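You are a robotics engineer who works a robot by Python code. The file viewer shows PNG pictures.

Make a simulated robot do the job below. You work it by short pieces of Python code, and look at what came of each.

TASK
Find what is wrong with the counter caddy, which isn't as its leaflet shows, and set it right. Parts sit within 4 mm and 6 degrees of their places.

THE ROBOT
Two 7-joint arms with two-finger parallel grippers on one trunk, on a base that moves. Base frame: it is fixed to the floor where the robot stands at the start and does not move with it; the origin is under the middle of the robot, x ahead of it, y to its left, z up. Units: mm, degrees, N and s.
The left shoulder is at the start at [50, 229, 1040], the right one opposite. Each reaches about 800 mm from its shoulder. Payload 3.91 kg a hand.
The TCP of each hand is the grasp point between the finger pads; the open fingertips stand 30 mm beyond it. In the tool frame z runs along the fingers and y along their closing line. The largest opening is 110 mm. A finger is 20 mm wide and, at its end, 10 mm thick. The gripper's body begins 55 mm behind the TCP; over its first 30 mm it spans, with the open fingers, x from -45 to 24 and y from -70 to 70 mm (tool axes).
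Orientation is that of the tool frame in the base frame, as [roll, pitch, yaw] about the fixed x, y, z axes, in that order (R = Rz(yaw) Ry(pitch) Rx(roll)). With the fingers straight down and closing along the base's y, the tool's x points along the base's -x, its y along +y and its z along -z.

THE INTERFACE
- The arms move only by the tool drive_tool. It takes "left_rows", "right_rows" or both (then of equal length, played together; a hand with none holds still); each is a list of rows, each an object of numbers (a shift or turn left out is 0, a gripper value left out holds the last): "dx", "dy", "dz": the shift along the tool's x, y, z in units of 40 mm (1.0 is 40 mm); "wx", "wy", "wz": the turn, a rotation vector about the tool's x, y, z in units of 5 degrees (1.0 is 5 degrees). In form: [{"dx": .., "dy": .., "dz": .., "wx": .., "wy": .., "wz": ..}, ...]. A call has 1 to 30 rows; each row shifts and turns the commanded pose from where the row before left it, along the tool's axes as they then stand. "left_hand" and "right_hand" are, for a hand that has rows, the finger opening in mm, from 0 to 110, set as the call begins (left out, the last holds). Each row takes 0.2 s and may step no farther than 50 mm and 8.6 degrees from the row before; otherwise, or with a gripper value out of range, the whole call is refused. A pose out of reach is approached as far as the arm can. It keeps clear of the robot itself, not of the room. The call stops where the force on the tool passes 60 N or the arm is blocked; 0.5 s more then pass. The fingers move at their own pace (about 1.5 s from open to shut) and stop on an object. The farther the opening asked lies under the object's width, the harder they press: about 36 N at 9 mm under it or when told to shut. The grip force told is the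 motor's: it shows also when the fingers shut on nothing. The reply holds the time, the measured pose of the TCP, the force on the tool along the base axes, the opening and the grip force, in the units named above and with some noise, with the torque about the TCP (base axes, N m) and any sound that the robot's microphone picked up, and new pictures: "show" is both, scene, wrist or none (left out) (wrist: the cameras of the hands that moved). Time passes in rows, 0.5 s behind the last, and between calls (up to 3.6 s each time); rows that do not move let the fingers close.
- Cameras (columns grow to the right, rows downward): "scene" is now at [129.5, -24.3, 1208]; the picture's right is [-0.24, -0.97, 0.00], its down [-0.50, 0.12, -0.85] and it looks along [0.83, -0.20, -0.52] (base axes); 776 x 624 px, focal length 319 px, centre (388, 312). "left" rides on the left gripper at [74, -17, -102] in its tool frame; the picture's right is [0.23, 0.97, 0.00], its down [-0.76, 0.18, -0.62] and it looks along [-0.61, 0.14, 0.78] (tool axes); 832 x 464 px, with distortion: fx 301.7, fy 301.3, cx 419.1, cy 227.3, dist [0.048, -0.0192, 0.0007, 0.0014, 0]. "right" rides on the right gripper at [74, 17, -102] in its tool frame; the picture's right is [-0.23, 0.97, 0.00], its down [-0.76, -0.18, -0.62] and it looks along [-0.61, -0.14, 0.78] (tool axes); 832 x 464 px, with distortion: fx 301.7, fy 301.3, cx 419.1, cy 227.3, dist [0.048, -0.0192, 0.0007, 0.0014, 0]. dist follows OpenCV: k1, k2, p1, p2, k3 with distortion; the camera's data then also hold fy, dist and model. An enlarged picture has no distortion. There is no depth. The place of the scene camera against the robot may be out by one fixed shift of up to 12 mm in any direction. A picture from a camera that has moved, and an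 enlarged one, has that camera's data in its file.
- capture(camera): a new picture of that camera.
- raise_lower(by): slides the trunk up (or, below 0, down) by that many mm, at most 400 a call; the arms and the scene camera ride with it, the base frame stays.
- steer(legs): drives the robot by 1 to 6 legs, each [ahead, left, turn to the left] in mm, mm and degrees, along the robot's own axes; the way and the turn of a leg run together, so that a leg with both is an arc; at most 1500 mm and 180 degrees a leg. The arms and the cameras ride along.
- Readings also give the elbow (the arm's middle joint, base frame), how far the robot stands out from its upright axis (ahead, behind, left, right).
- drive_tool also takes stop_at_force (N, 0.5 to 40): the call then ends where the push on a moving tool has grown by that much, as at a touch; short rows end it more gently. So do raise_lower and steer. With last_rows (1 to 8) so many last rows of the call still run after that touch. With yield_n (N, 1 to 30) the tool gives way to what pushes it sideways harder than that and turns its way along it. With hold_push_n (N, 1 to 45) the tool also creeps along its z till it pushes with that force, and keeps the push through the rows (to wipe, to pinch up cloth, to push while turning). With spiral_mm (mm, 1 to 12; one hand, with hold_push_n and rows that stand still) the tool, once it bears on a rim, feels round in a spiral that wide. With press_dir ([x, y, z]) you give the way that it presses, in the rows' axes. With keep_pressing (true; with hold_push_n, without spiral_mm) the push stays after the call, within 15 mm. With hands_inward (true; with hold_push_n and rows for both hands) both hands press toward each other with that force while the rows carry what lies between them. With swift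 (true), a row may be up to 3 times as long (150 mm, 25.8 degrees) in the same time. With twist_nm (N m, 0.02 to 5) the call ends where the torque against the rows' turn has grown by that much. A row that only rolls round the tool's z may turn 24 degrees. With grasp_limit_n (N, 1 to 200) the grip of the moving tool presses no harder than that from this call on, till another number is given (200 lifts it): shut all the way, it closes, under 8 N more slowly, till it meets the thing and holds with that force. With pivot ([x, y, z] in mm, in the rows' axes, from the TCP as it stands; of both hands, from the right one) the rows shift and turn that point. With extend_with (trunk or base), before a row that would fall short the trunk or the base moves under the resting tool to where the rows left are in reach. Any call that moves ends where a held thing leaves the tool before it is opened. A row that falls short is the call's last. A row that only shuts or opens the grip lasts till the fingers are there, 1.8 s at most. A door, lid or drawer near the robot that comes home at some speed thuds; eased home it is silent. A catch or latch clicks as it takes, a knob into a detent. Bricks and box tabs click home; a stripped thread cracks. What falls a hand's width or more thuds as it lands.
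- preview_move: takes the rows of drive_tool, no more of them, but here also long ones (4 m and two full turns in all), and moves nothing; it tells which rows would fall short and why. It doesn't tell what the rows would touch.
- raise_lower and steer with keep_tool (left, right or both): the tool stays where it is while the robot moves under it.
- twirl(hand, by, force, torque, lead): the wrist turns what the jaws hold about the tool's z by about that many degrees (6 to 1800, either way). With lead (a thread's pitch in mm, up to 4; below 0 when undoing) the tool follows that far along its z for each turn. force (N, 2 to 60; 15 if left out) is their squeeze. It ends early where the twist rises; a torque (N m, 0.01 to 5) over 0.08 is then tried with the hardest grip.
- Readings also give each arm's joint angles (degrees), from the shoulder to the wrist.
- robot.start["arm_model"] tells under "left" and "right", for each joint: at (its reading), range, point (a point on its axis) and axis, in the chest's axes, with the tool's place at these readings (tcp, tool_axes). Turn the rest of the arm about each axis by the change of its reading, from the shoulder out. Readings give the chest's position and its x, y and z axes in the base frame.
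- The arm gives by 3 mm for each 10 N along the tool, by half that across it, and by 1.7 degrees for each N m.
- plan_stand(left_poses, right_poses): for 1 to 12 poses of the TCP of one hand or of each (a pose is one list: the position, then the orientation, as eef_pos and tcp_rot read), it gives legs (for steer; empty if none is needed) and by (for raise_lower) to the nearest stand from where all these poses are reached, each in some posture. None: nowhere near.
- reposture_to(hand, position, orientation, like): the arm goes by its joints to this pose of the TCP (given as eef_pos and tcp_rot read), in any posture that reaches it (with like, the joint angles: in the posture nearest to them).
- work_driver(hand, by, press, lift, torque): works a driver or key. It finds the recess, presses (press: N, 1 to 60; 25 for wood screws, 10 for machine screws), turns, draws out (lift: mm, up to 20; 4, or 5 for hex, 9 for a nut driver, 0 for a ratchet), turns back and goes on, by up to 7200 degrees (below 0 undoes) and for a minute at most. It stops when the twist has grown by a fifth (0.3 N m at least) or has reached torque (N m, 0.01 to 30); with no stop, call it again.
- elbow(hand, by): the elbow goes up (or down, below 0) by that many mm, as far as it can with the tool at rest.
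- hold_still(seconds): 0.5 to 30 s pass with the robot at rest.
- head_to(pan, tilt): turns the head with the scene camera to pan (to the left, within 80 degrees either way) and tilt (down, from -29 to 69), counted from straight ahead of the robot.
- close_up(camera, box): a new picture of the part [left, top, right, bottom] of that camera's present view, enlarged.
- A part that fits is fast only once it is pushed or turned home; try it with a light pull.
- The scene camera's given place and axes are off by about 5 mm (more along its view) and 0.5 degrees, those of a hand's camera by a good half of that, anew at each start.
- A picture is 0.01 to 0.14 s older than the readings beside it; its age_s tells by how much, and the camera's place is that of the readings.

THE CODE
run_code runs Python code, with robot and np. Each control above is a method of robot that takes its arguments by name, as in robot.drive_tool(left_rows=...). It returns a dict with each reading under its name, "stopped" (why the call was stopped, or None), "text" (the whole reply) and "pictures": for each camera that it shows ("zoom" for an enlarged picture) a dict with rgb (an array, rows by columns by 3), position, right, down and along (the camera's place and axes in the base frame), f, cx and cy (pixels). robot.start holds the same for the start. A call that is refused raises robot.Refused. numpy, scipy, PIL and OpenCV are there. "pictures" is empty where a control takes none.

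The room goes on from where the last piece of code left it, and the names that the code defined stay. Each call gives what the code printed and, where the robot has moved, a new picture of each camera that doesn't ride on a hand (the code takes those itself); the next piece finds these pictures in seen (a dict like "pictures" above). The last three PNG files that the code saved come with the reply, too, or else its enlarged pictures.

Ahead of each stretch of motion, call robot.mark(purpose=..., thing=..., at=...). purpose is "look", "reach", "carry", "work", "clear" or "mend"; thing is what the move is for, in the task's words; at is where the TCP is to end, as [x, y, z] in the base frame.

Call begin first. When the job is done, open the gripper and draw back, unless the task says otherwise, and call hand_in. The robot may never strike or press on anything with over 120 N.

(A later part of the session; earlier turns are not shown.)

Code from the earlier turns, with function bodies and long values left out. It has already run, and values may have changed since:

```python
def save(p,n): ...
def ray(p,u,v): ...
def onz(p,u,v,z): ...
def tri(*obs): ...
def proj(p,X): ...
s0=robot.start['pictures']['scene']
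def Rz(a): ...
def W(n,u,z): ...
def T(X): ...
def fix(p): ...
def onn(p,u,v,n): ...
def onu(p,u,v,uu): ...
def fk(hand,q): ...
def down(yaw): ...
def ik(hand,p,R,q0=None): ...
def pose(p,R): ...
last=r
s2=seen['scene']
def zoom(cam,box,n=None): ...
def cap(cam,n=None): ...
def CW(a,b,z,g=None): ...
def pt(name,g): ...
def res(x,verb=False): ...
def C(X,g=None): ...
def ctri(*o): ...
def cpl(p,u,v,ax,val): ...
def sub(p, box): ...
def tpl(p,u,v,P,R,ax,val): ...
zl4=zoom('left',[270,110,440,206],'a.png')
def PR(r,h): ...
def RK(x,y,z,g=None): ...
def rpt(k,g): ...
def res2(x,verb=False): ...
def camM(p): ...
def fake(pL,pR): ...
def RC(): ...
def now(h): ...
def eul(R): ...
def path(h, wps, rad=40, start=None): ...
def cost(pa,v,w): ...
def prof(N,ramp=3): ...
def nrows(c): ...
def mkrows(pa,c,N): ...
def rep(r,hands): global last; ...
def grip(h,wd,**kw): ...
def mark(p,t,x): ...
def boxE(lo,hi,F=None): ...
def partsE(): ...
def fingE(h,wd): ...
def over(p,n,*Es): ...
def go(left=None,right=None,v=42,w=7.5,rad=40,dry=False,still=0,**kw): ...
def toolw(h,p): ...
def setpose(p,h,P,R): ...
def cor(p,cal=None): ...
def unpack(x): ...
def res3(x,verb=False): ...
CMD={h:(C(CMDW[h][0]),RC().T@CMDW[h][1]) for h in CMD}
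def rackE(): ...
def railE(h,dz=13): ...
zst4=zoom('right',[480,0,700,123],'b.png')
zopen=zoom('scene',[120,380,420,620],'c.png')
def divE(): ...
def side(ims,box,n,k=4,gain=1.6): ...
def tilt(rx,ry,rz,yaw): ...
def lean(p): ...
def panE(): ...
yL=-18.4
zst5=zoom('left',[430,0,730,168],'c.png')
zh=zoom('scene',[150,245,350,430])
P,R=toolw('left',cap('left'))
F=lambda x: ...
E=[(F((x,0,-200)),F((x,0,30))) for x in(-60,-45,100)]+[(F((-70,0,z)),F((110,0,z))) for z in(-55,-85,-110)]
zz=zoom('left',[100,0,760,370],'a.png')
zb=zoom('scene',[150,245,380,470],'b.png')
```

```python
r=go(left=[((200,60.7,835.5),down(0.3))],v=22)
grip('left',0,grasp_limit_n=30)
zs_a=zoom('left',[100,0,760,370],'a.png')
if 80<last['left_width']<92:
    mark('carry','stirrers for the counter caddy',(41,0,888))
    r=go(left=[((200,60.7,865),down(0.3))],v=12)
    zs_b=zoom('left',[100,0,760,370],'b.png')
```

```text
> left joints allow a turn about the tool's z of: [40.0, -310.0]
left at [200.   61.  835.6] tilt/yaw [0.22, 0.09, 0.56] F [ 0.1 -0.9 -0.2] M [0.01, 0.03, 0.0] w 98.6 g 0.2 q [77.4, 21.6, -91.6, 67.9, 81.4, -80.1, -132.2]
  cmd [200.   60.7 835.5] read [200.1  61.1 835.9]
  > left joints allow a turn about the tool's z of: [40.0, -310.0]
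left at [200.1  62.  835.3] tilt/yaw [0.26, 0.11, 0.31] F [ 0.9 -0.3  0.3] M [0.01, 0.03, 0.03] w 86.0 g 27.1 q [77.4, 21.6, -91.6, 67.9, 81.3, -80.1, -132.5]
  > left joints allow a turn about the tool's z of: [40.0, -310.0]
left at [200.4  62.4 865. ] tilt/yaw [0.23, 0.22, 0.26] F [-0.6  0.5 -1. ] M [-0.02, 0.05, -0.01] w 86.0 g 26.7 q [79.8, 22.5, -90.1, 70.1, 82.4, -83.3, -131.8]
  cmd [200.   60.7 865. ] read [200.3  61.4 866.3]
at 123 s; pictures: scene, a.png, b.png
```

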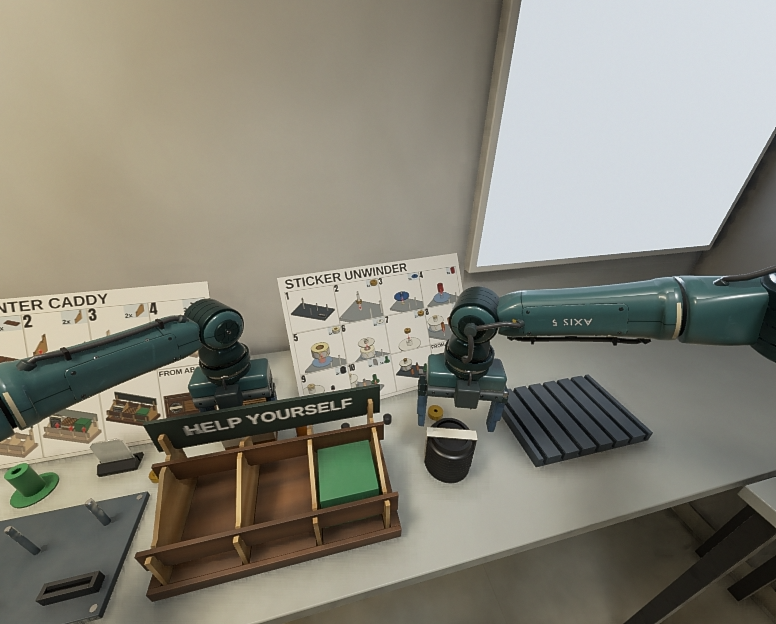

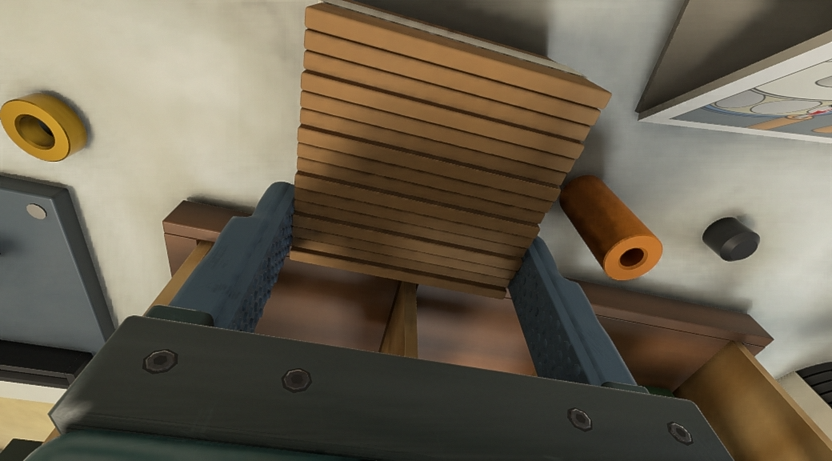

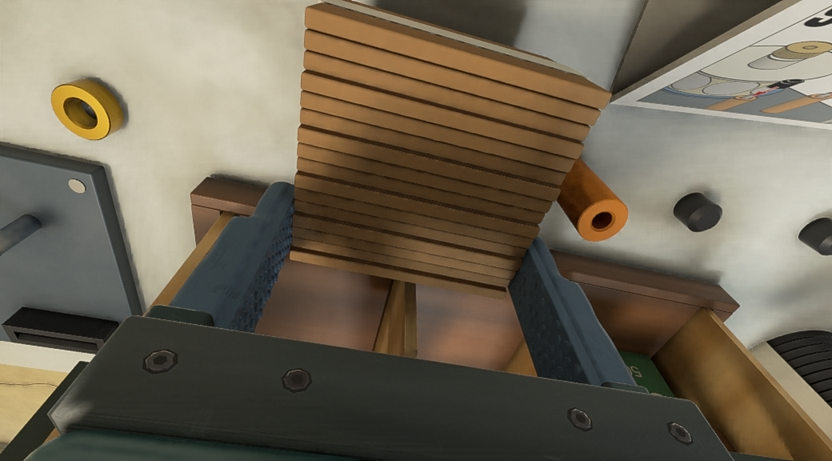

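```python
CMD['left']=(np.array([200.2,61.6,865.3]),tilt(0.2,0.1,0,0.3))
r=go(left=[((203,58,1045),down(0)),((42,0,1045),down(0)),((42,0,968),down(0))],rad=[45,35],v=30)
def stE():
    P,R=toolw('left',cap('left')); return boxE((-13.5,-43,17.5),(65.5,43,73.6),lambda x:P+R@x)
zz=zoom('left',[100,0,760,370],'a.png'); over(zz,'c.png',partsE()[:24],stE())
zb=zoom('scene',[170,400,390,580],'b.png')
```

```text
> left joints allow a turn about the tool's z of: [70.0, -270.0]
left at [ 40.8  -1.1 965.7] tilt/yaw [0.04, 0.08, 0.14] F [-0.3 -0.5 -1.2] M [-0.01, 0.02, 0.0] w 86.0 g 26.9 q [88.1, 27.4, -85.9, 109.9, 89.6, -93.7, -97.5]
  cmd [ 42.   0. 968.] read [ 40.8  -0.7 969. ]
at 127 s; pictures: scene, a.png, c.png, b.png
```

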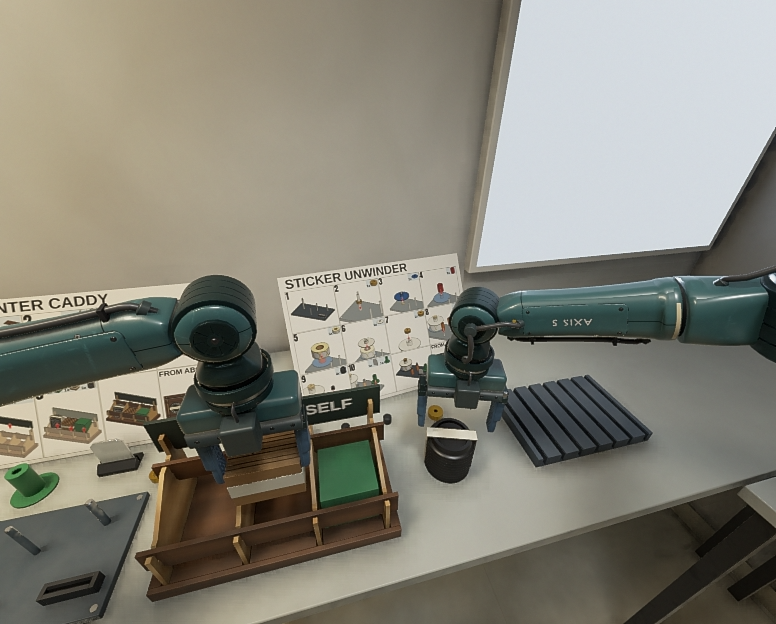

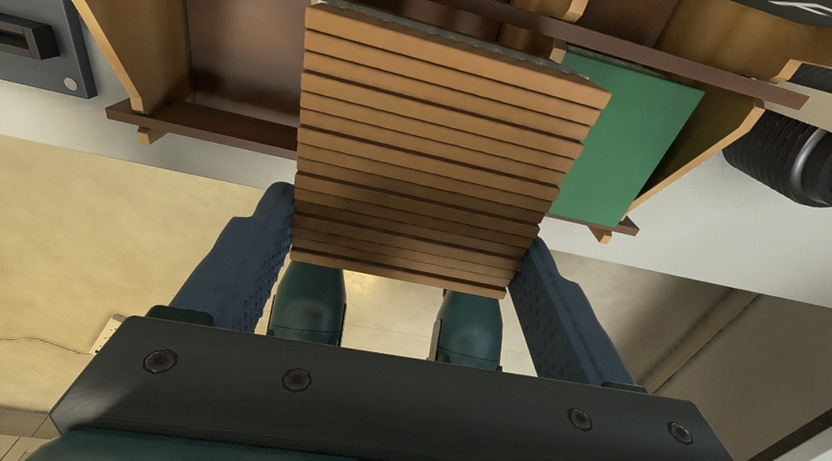

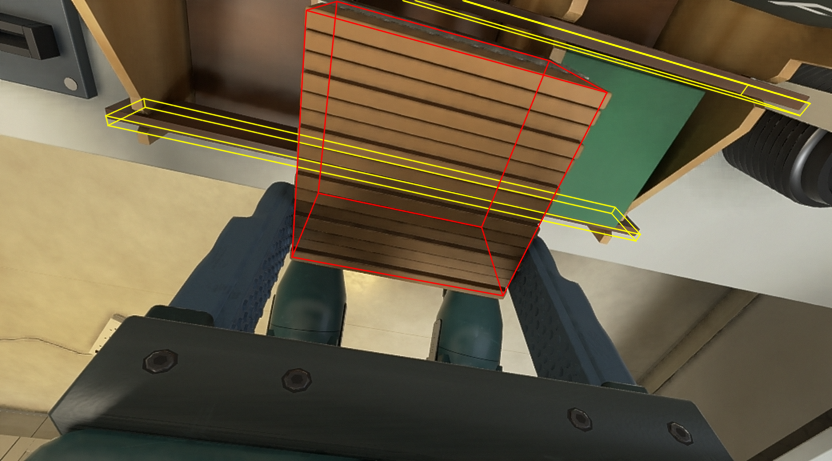

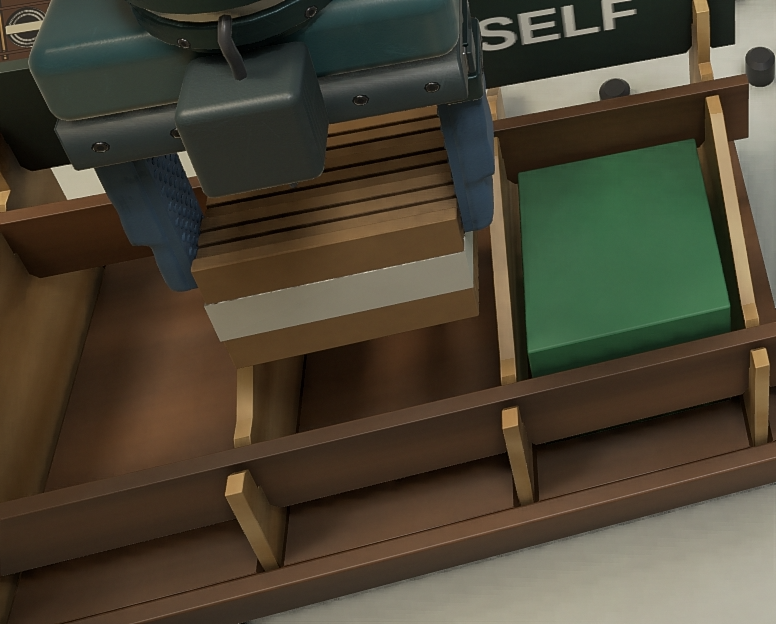

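```python
zp=966.7
print('scene bottom',cpl(zb,236,367,2,zp-73.6),cpl(zb,478,315,2,zp-73.6),'top',cpl(zb,190,272,2,zp-17.5),cpl(zb,457,216,2,zp-17.5))
print('scene rail back edge',cpl(zb,300,433,2,845),cpl(zb,500,386,2,845),'div',cpl(zb,251,445,2,844.6),cpl(zb,502,378,2,844.6))
print('hand: rail',[cpl(zz,*uv,2,884.7) for uv in[(430,0),(801,109),(808,97)]],[cpl(zz,*uv,2,845) for uv in[(107,119),(105,109),(635,236),(639,229)]])
print('hand: pack',[cpl(zz,*uv,2,965.7-17.5) for uv in[(305,8),(612,94),(290,260),(504,298)]])
```

```text
scene bottom [ 26.   40.9 893.1] [ 25.6 -44.1 893.1] top [ 28.6  43.1 949.2] [ 29.4 -43.8 949.2]
scene rail back edge [ 23.3  28.4 845. ] [ 23.4 -46.7 845. ] div [ 23.3  46.1 844.6] [ 26.5 -47.6 844.6]
hand: rail [array([114.1,   7.8, 884.7]), array([ 114. , -166. ,  884.7]), array([ 118.8, -164.8,  884.7])] [array([ 20.6, 167.2, 845. ]), array([ 26. , 166.9, 845. ]), array([  20.2, -165.4,  845. ]), array([  25.7, -164.7,  845. ])]
hand: pack [array([106.5,  42.3, 948.2]), array([106.2, -45.7, 948.2]), array([ 25.3,  42.4, 948.2]), array([ 26.1, -45.3, 948.2])]
at 127 s; pictures: none, as the robot has not moved
```

```python
r=go(left=[((44.3,1.7,962),down(0)),((44.3,1.7,890),down(0))],v=8,rad=3,stop_at_force=2.5)
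zz=zoom('left',[100,0,760,370],'a.png')
zb=zoom('scene',[190,420,370,580],'b.png')
```

```text
> left joints allow a turn about the tool's z of: [70.0, -280.0]
left at [ 44.1   1.  889.6] tilt/yaw [0.18, 0.01, 0.17] F [ 0.1 -0.4  0. ] M [-0.03, 0.01, -0.02] w 86.0 g 26.5 q [81.7, 27.5, -92.4, 108.0, 81.1, -86.5, -98.9]
  cmd [ 44.3   1.7 890. ] read [ 44.5   1.3 891. ]
at 131 s; pictures: scene, a.png, b.png
```

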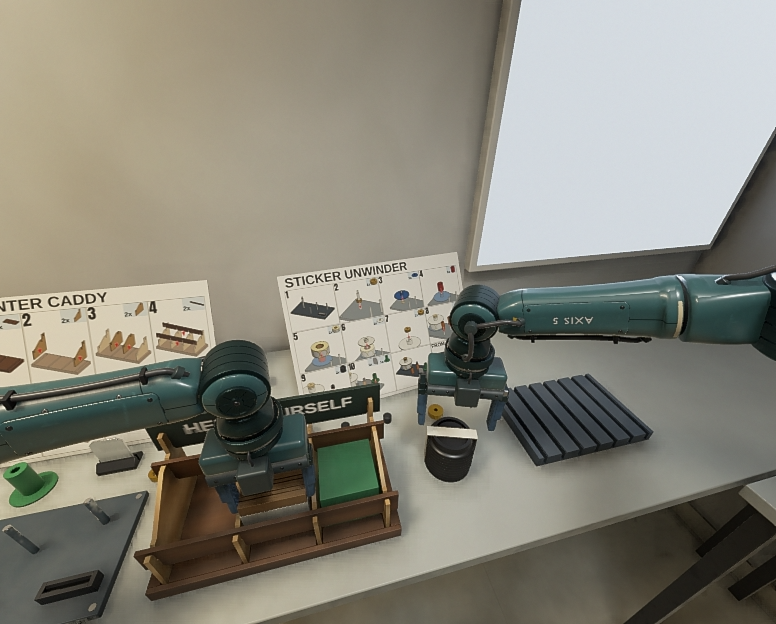

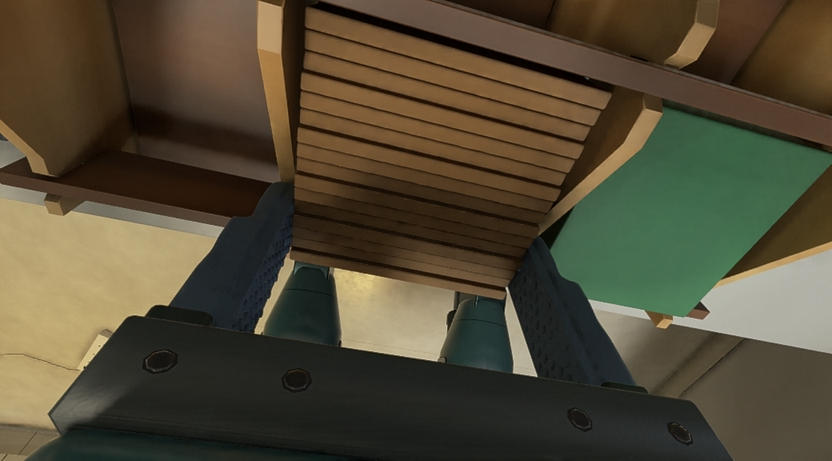

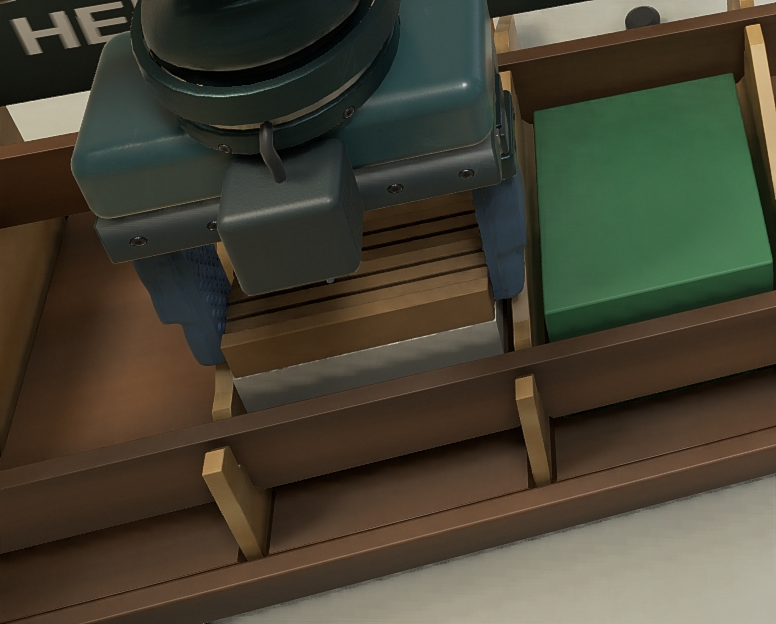

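```python
w_=[cpl(zz,*uv,2,884.5) for uv in[(283,8),(644,95),(500,52)]]; k_=[cpl(zz,*uv,2,889.6-17.5) for uv in[(305,8),(612,94),(290,260),(504,298)]]
print(w_,k_)
db=(w_[0][1]+w_[1][1])/2-np.mean([k[1] for k in k_]); da=w_[2][0]-44.5-np.mean([k[0] for k in k_]); print(da,db)
if max(abs(da),abs(db))<2.0:
    mark('clear','stirrers for the counter caddy',(44,1,890))
    grip('left',98)
    zz=zoom('left',[100,0,760,370],'a.png')
    zb=zoom('scene',[190,420,370,580],'b.png')
```

```text
[array([109.8,  47. , 884.5]), array([112.5, -45.2, 884.5]), array([113. ,  -5.1, 884.5])] [array([109.8,  44.5, 872.1]), array([109.6, -43.5, 872.1]), array([ 28.6,  44.5, 872.1]), array([ 29.6, -43.1, 872.1])]
-0.9278053931167705 0.3008440171865363
  > left joints allow a turn about the tool's z of: [70.0, -280.0]
left at [ 44.1   0.9 889.6] tilt/yaw [0.16, 0.01, 0.17] F [-0.5 -0.6 -0.7] M [-0.0, 0.01, -0.03] w 97.9 g 0.0 q [81.7, 27.5, -92.4, 108.0, 81.1, -86.5, -98.9]
at 131 s; pictures: scene, a.png, b.png
```

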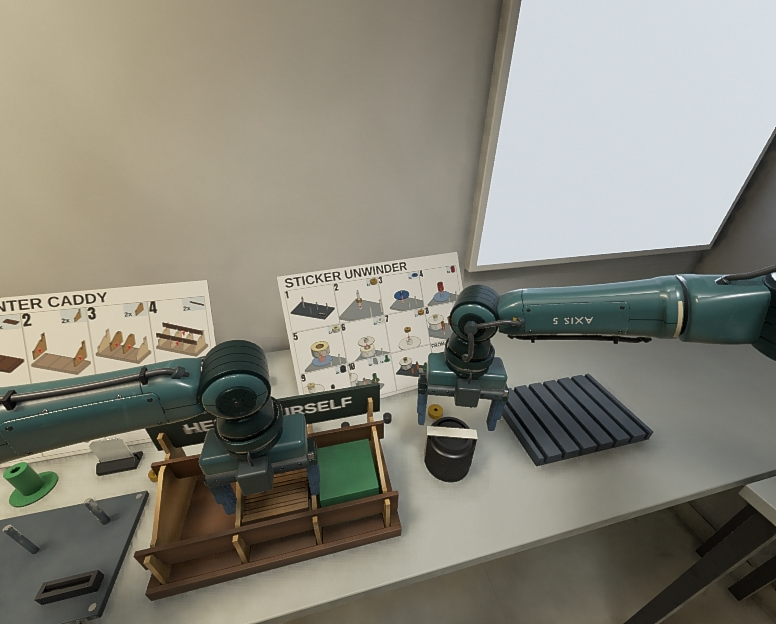

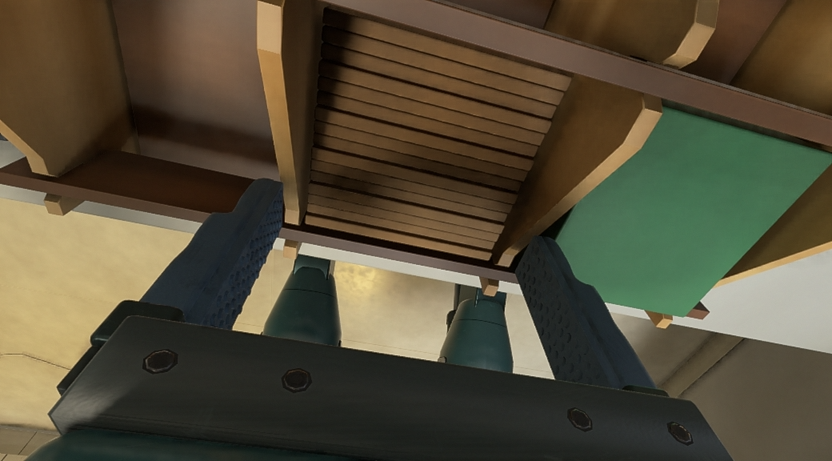

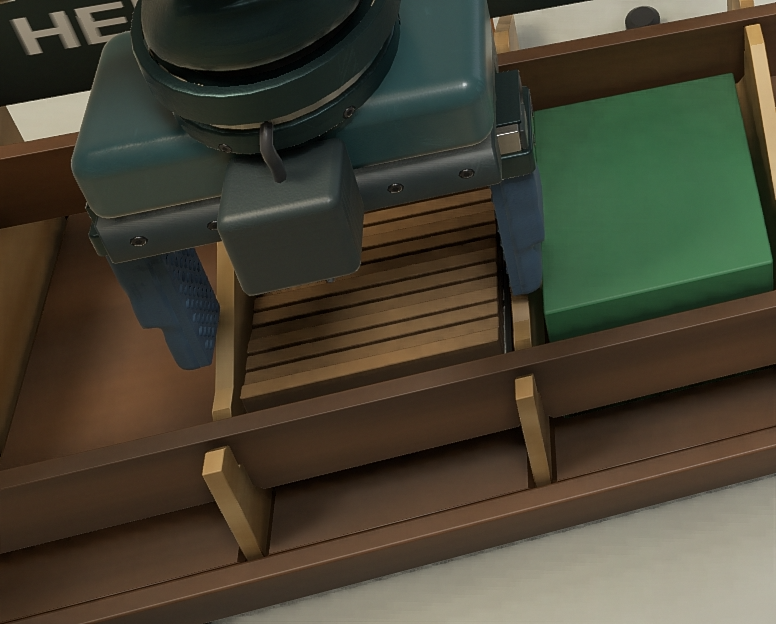

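```python
k_=[cpl(zz,*uv,2,840) for uv in[(323,10),(571,78),(304,225),(490,261)]]; print(k_)
print('front rail back edge',cpl(zz,400,250,2,845))
print('scene',cpl(zb,240,402,2,840),cpl(zb,498,345,2,840))
zr_=zoom('right',[100,0,760,370],'a.png')
P,R=toolw('right',zr_); print(now('right')[0],C(last['right_eef_pos']))
q=np.array([tpl(zr_,*uv,P,R,2,now('right')[0][2]-840.2) for uv in[(298,199),(313,233),(491,155),(495,194)]]); print(q,q.mean(0))
```

```text
[array([107.6,  45.1, 840. ]), array([108. , -43.4, 840. ]), array([ 25.3,  45.6, 840. ]), array([ 26. , -44.3, 840. ])]
front rail back edge [ 25.4   0.6 845. ]
scene [ 30.4  45.4 840. ] [ 29.5 -41.1 840. ]
[  99.8 -287.9  893.2] [ 102.1 -289.6  894. ]
[[  9.4 -45.6  53. ]
 [ -8.6 -45.6  53. ]
 [  9.8  39.3  53. ]
 [ -8.   39.5  53. ]] [ 0.7 -3.1 53. ]
at 131 s; pictures: a.png
```

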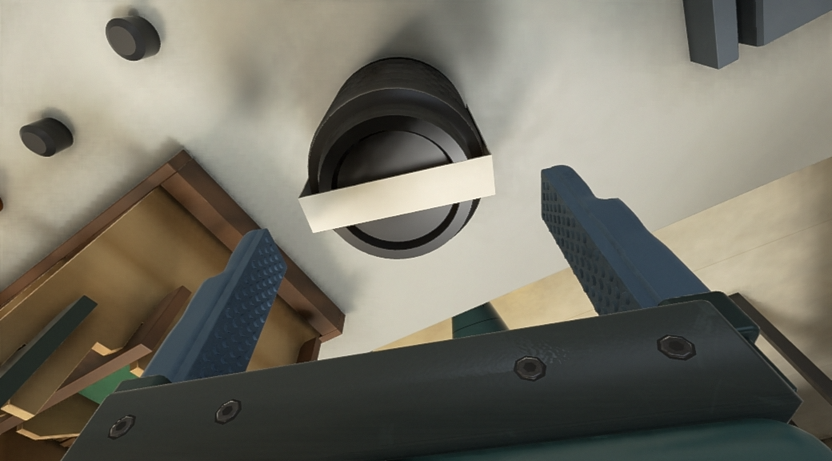

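```python
Rm=tilt(0.2,-0.05,-0.1,yL); p0=np.array([100.3,-288.4,893.4]); CMD['right']=(p0,Rm)
t=p0+Rm@np.array([0.7,-3.1,53]); print(t)
mark('reach','lids for the counter caddy',(t[0],t[1],852))
go(left=[((44,1.7,995),down(0)),((50,340,1020),down(0))],right=[((t[0],t[1],875),down(yL)),((t[0],t[1],852),down(yL))],rad=40,v=42)
grip('right',0,grasp_limit_n=22)
zl_a=zoom('right',[100,0,760,370],'a.png')
if 78<last['right_width']<90:
    mark('carry','lids for the counter caddy',(67.5,99.8,904))
    go(right=[((t[0],t[1],880),down(yL))],v=12)
    zl_b=zoom('right',[100,0,760,370],'b.png')
zb=zoom('scene',[120,380,420,620]); over(zb,'c.png',partsE(),boxE((27.8,-43,839),(106.3,43,840)))
```

```text
[ 102.  -285.5  840.4]
  > left joints allow a turn about the tool's z of: [20.0, -320.0]
  > right joints allow a turn about the tool's z of: [100.0, -240.0]
left at [  48.3  340.6 1018.8] tilt/yaw [-0.15, 0.06, 0.16] F [ 0.4 -0.3 -0.7] M [0.01, -0.0, -0.01] w 97.9 g 0.0 q [89.6, 77.8, -78.6, 106.7, 93.3, -100.5, -150.7]
right at [ 102.  -284.8  851.7] tilt/yaw [0.24, -0.07, -18.42] F [-0.5 -0.2  0. ] M [-0.01, 0.02, 0.0] w 103.9 g 0.1 q [92.1, 46.5, -112.7, 100.9, -92.5, 68.6, 73.1]
  cmd [  50.  340. 1020.] read [  48.   340.  1019.2]
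  cmd [ 102.  -285.5  852. ] read [ 103.4 -284.5  851.3]
  > right joints allow a turn about the tool's z of: [100.0, -240.0]
right at [ 101.9 -284.8  851.7] tilt/yaw [0.24, -0.07, -18.42] F [-0.1  0.2 -0.5] M [-0.0, 0.01, 0.02] w 83.1 g 19.4 q [92.1, 46.5, -112.7, 100.9, -92.5, 68.7, 73.1]
  > right joints allow a turn about the tool's z of: [100.0, -240.0]
right at [ 101.  -284.8  881.5] tilt/yaw [0.3, 0.02, -18.44] F [ 0.7 -0.5  0.4] M [-0.01, -0.0, 0.02] w 83.1 g 19.5 q [94.9, 47.6, -111.1, 102.6, -90.4, 72.0, 72.9]
  cmd [ 102.  -285.5  880. ] read [ 103.4 -284.2  879.2]
at 137 s; pictures: scene, a.png, b.png, c.png
```

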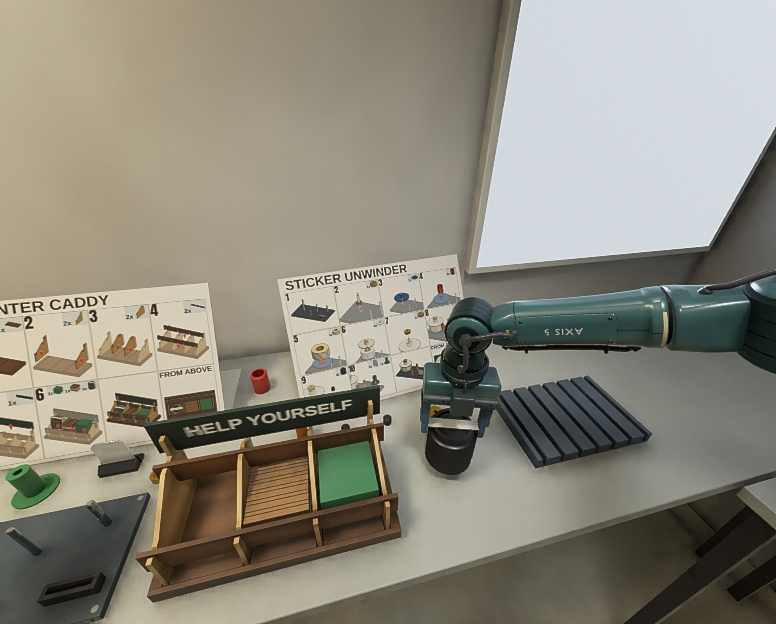

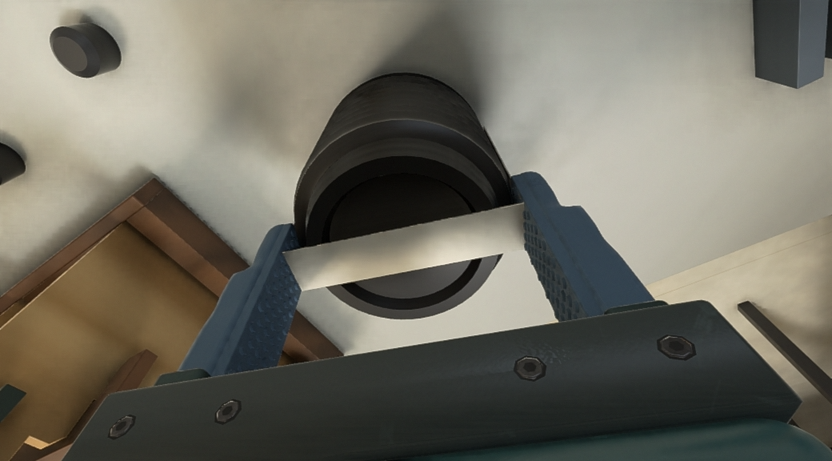

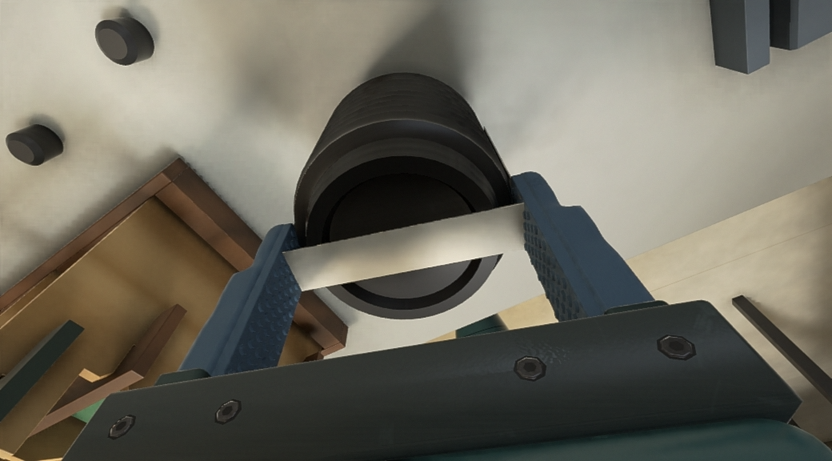

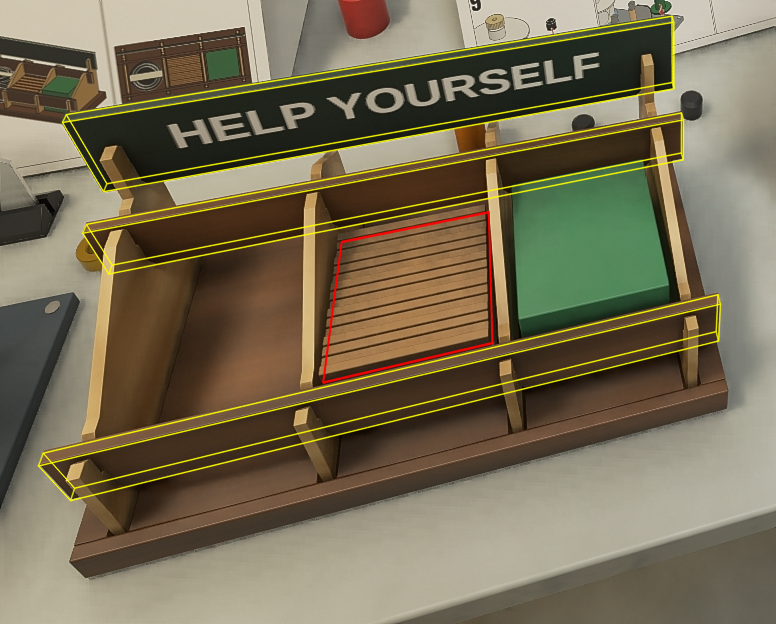

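```python
zsm=zoom('scene',[230,435,345,535])
CMD['right']=(np.array([102,-284.7,880.4]),tilt(0.2,0,0,yL))
go(right=[((72,-280,1002),down(-10)),((67.8,99.8,1002),down(0)),((67.8,99.8,981),down(0))],rad=[45,15],v=32)
def cylE(c,r,z):
    th=np.linspace(0,2*np.pi,37); Q=[CW(c[0]+r*np.cos(a),c[1]+r*np.sin(a),z) for a in th]; return list(zip(Q[:-1],Q[1:]))
zz=zoom('right',[100,0,760,370],'a.png'); Pn=now('right')[0]; over(zz,'c.png',partsE(),cylE(Pn,42,Pn[2]-90))
zb=zoom('scene',[120,400,340,600],'b.png')
zmid=zoom('right',[440,0,740,168])
```

```text
> right joints allow a turn about the tool's z of: [100.0, -250.0]
right at [ 67.5 101.5 979.2] tilt/yaw [-0.12, 0.04, -0.1] F [-0.4  0.7 -0.5] M [-0.03, -0.01, -0.05] w 83.1 g 19.8 q [100.2, -15.7, -99.6, 63.6, -75.5, 83.6, 77.9]
  cmd [ 67.8  99.8 981. ] read [ 69.7 100.4 979.2]
at 141 s; pictures: scene, a.png, c.png, b.png
```

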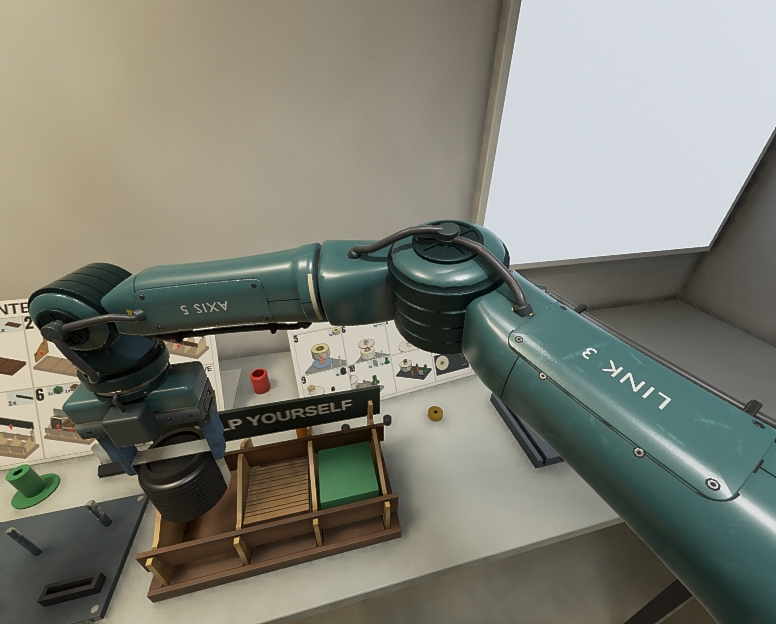

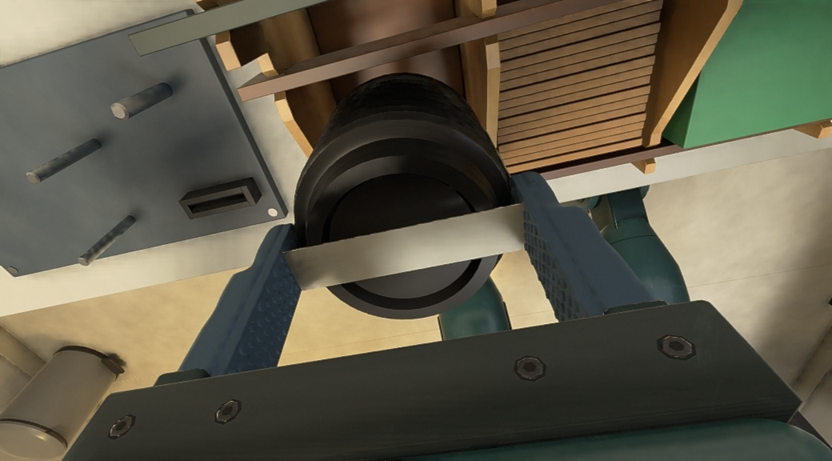

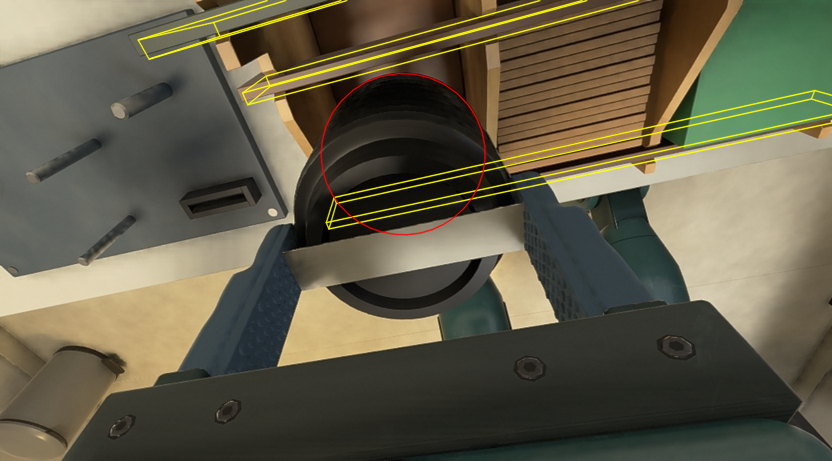

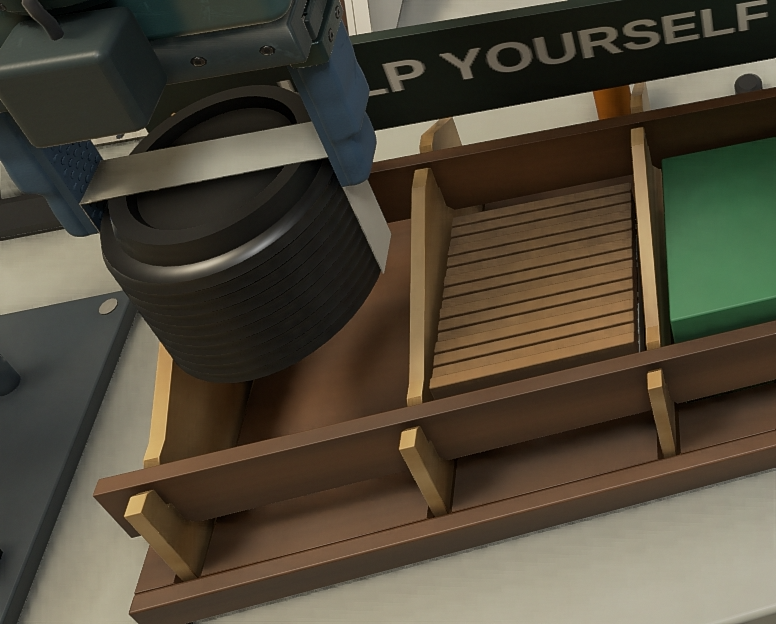

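```python
w_=[cpl(zz,*uv,2,884.6) for uv in[(285,93),(485,40),(400,60),(241,101),(238,89)]]; print(w_,Pn)
da=w_[2][0]-44.55-Pn[0]; db=(w_[0][1]+w_[1][1])/2-Pn[1]; print(da,db)
print('pack',[cpl(zz,*uv,2,841) for uv in[(510,171),(641,141)]],'front rail',cpl(zz,600,161,2,845),cpl(zz,600,168,2,845))
da=float(np.clip(da,0,2))*0.8; db=float(np.clip(db,-2,1))
p=CMD['right'][0]+[da,db,0]
r=go(right=[((p[0],p[1],979),down(0)),((p[0],p[1],906),down(0))],v=8,rad=1.5,stop_at_force=2.5)
zz2=zoom('right',[100,0,760,370],'a.png')
zb=zoom('scene',[120,400,340,600],'b.png'); save(zmid,'c.png')
```

```text
[array([112.1, 148. , 884.6]), array([111.9,  54.1, 884.6]), array([113. ,  92.1, 884.6]), array([113.6, 169.9, 884.6]), array([118.7, 168.7, 884.6])] [ 67.5 101.5 979.2]
0.8864394807113456 -0.45369330595015356
pack [array([ 28.7,  38.5, 841. ]), array([ 29.7, -42.2, 841. ])] front rail [ 24.2 -16.6 845. ] [ 19.4 -17.  845. ]
  > right joints allow a turn about the tool's z of: [100.0, -250.0]
right at [ 66.7  98.7 904.1] tilt/yaw [-0.03, 0.13, 0.04] F [ 0.2  0.6 -0.1] M [-0.0, 0.02, -0.01] w 83.1 g 19.5 q [92.7, -16.6, -105.4, 62.7, -79.9, 77.0, 78.0]
  cmd [ 68.5  99.3 906. ] read [ 68.1  98.8 905.4]
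at 145 s; pictures: scene, a.png, b.png, c.png
```

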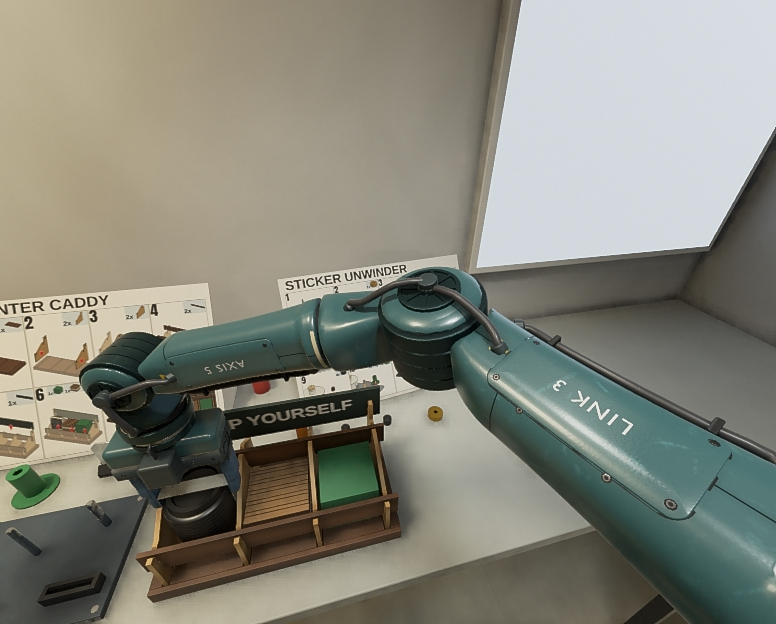

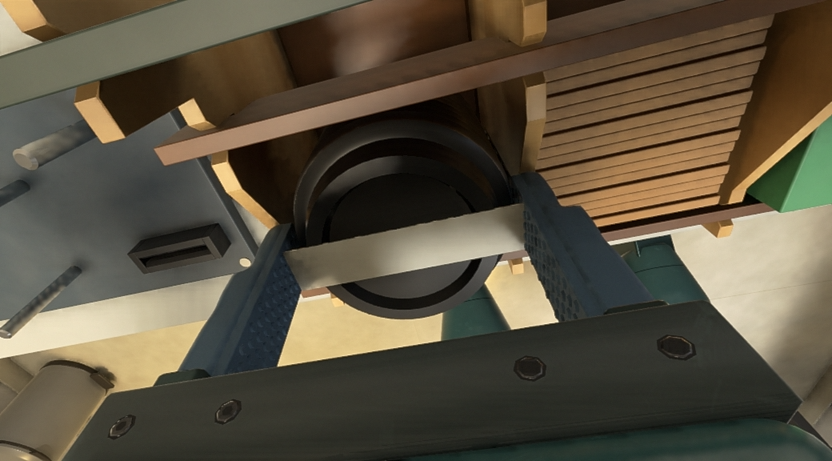

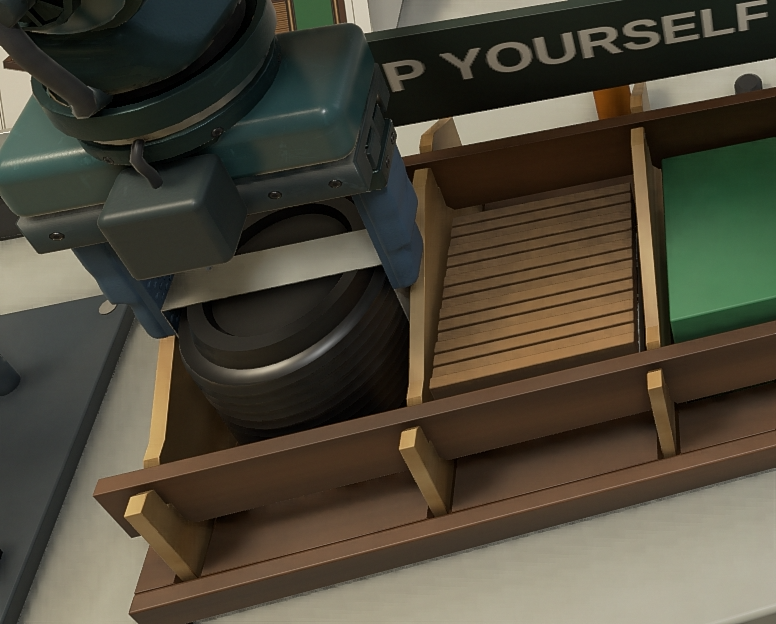

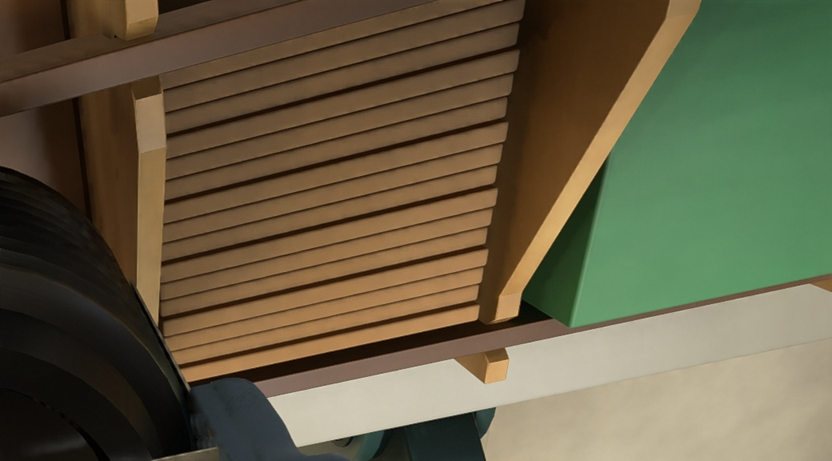

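```python
Pn=now('right')[0]
w_=[cpl(zz2,*uv,2,884.6) for uv in[(228,150),(523,78),(400,107)]]; print(w_,Pn)
da=w_[2][0]-44.55-Pn[0]; db=(w_[0][1]+w_[1][1])/2-Pn[1]; print(da,db)
if max(abs(da),abs(db))>1.6:
    go(right=[(CMD['right'][0]+[np.clip(da,-1,1),np.clip(db,-2,2),0],down(0))],v=3)
mark('clear','lids for the counter caddy',(68,99.8,905))
grip('right',98)
zz3=zoom('right',[100,0,760,370],'a.png')
zb=zoom('scene',[120,400,340,600],'b.png')
```

```text
[array([110.8, 145.7, 884.6]), array([110.6,  53.4, 884.6]), array([111. ,  89.4, 884.6])] [ 66.7  98.7 904.1]
-0.3092553705180876 0.8245472586060316
  > right joints allow a turn about the tool's z of: [100.0, -250.0]
right at [ 67.5  97.9 905.1] tilt/yaw [-0.23, -0.39, -0.05] F [-0.4 -0.5 -0.2] M [0.01, -0.0, 0.02] w 97.8 g 0.0 q [92.9, -16.6, -105.6, 63.0, -80.3, 76.8, 78.4]
at 146 s; pictures: scene, a.png, b.png
```

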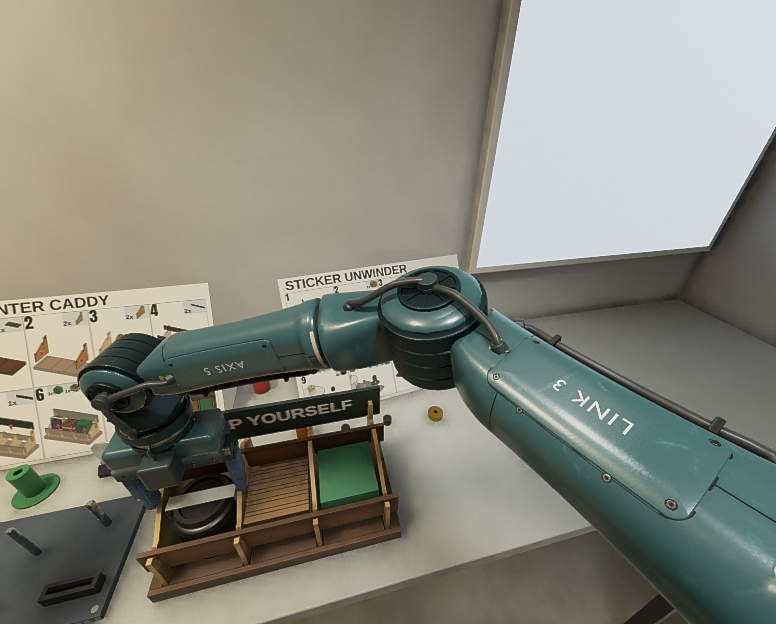

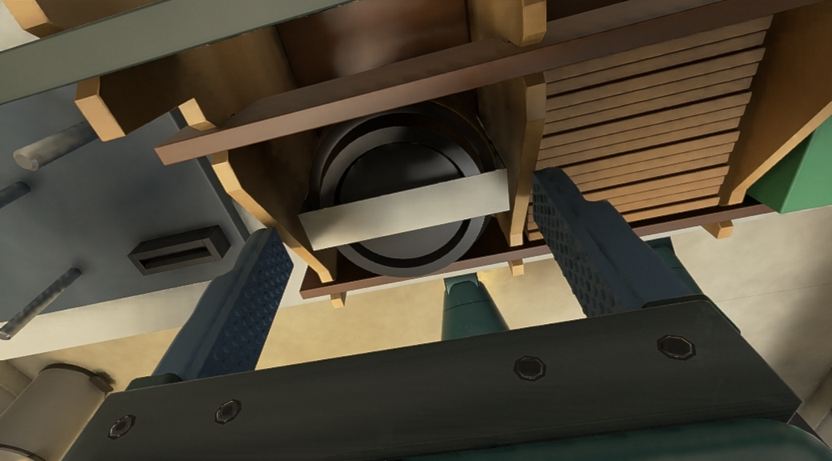

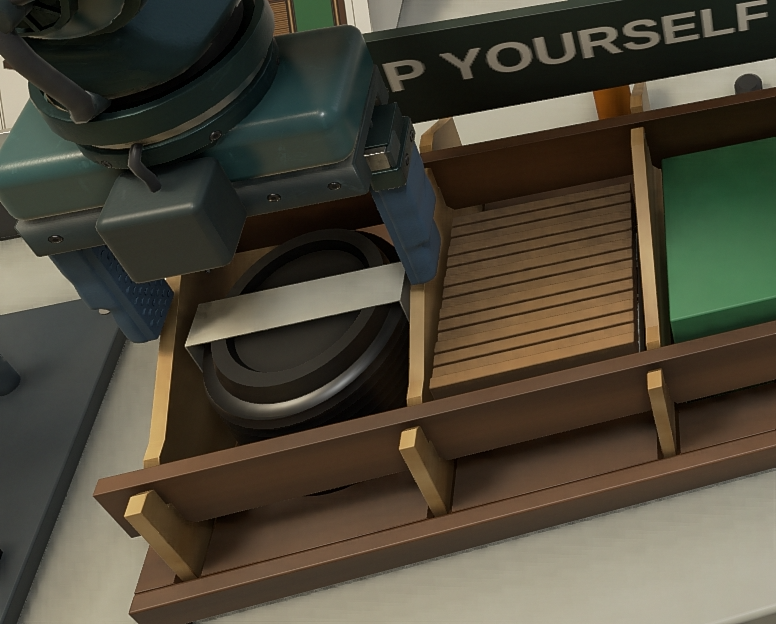

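```python
q=np.array([cpl(zz3,*uv,2,862.3) for uv in[(299,214),(313,251),(507,169),(509,210)]]); print(q,q.mean(0))
print([cpl(zz3,*uv,2,884.6) for uv in[(228,149),(523,77),(400,106)]])
q2=np.array([cpl(zb,*uv,2,862.3) for uv in[(199,305),(184,347),(403,263),(401,299)]]); print(q2,q2.mean(0))
if np.abs(q.mean(0)[:2]-[67,99.8]).max()<3:
    mark('clear','counter caddy',(10,-290,1040))
    go(right=[((66,99.5,1010),down(0)),((10,-290,1040),down(0))],rad=50,v=44)
zf=zoom('scene',[120,380,420,620],'a.png')
over(zf,'b.png',partsE(),panE(),cylE((67.05,99.8),34,862.3)+boxE((27.8,-43,840),(106.3,43,841))+boxE((27,-140,858),(107,-60,859)))
```

```text
[[ 74.9 141.4 862.3]
 [ 55.9 142.6 862.3]
 [ 74.7  54.2 862.3]
 [ 56.5  54.5 862.3]] [ 65.5  98.2 862.3]
[array([111.9, 145.2, 884.6]), array([111.4,  52.1, 884.6]), array([111.9,  88.5, 884.6])]
[[ 78.  142.2 862.3]
 [ 60.1 142.6 862.3]
 [ 77.9  58.2 862.3]
 [ 60.9  56.4 862.3]] [ 69.2  99.9 862.3]
  > right joints allow a turn about the tool's z of: [110.0, -230.0]
right at [   9.6 -289.  1041. ] tilt/yaw [-0.16, -0.06, -0.07] F [ 0.5 -1.1 -0.9] M [-0.01, 0.02, 0.01] w 97.8 g 0.0 q [113.7, 59.6, -100.6, 123.8, -74.8, 91.8, 63.5]
  cmd [  10. -290. 1040.] read [  10.6 -289.6 1039.7]
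at 149 s; pictures: scene, a.png, b.png
```

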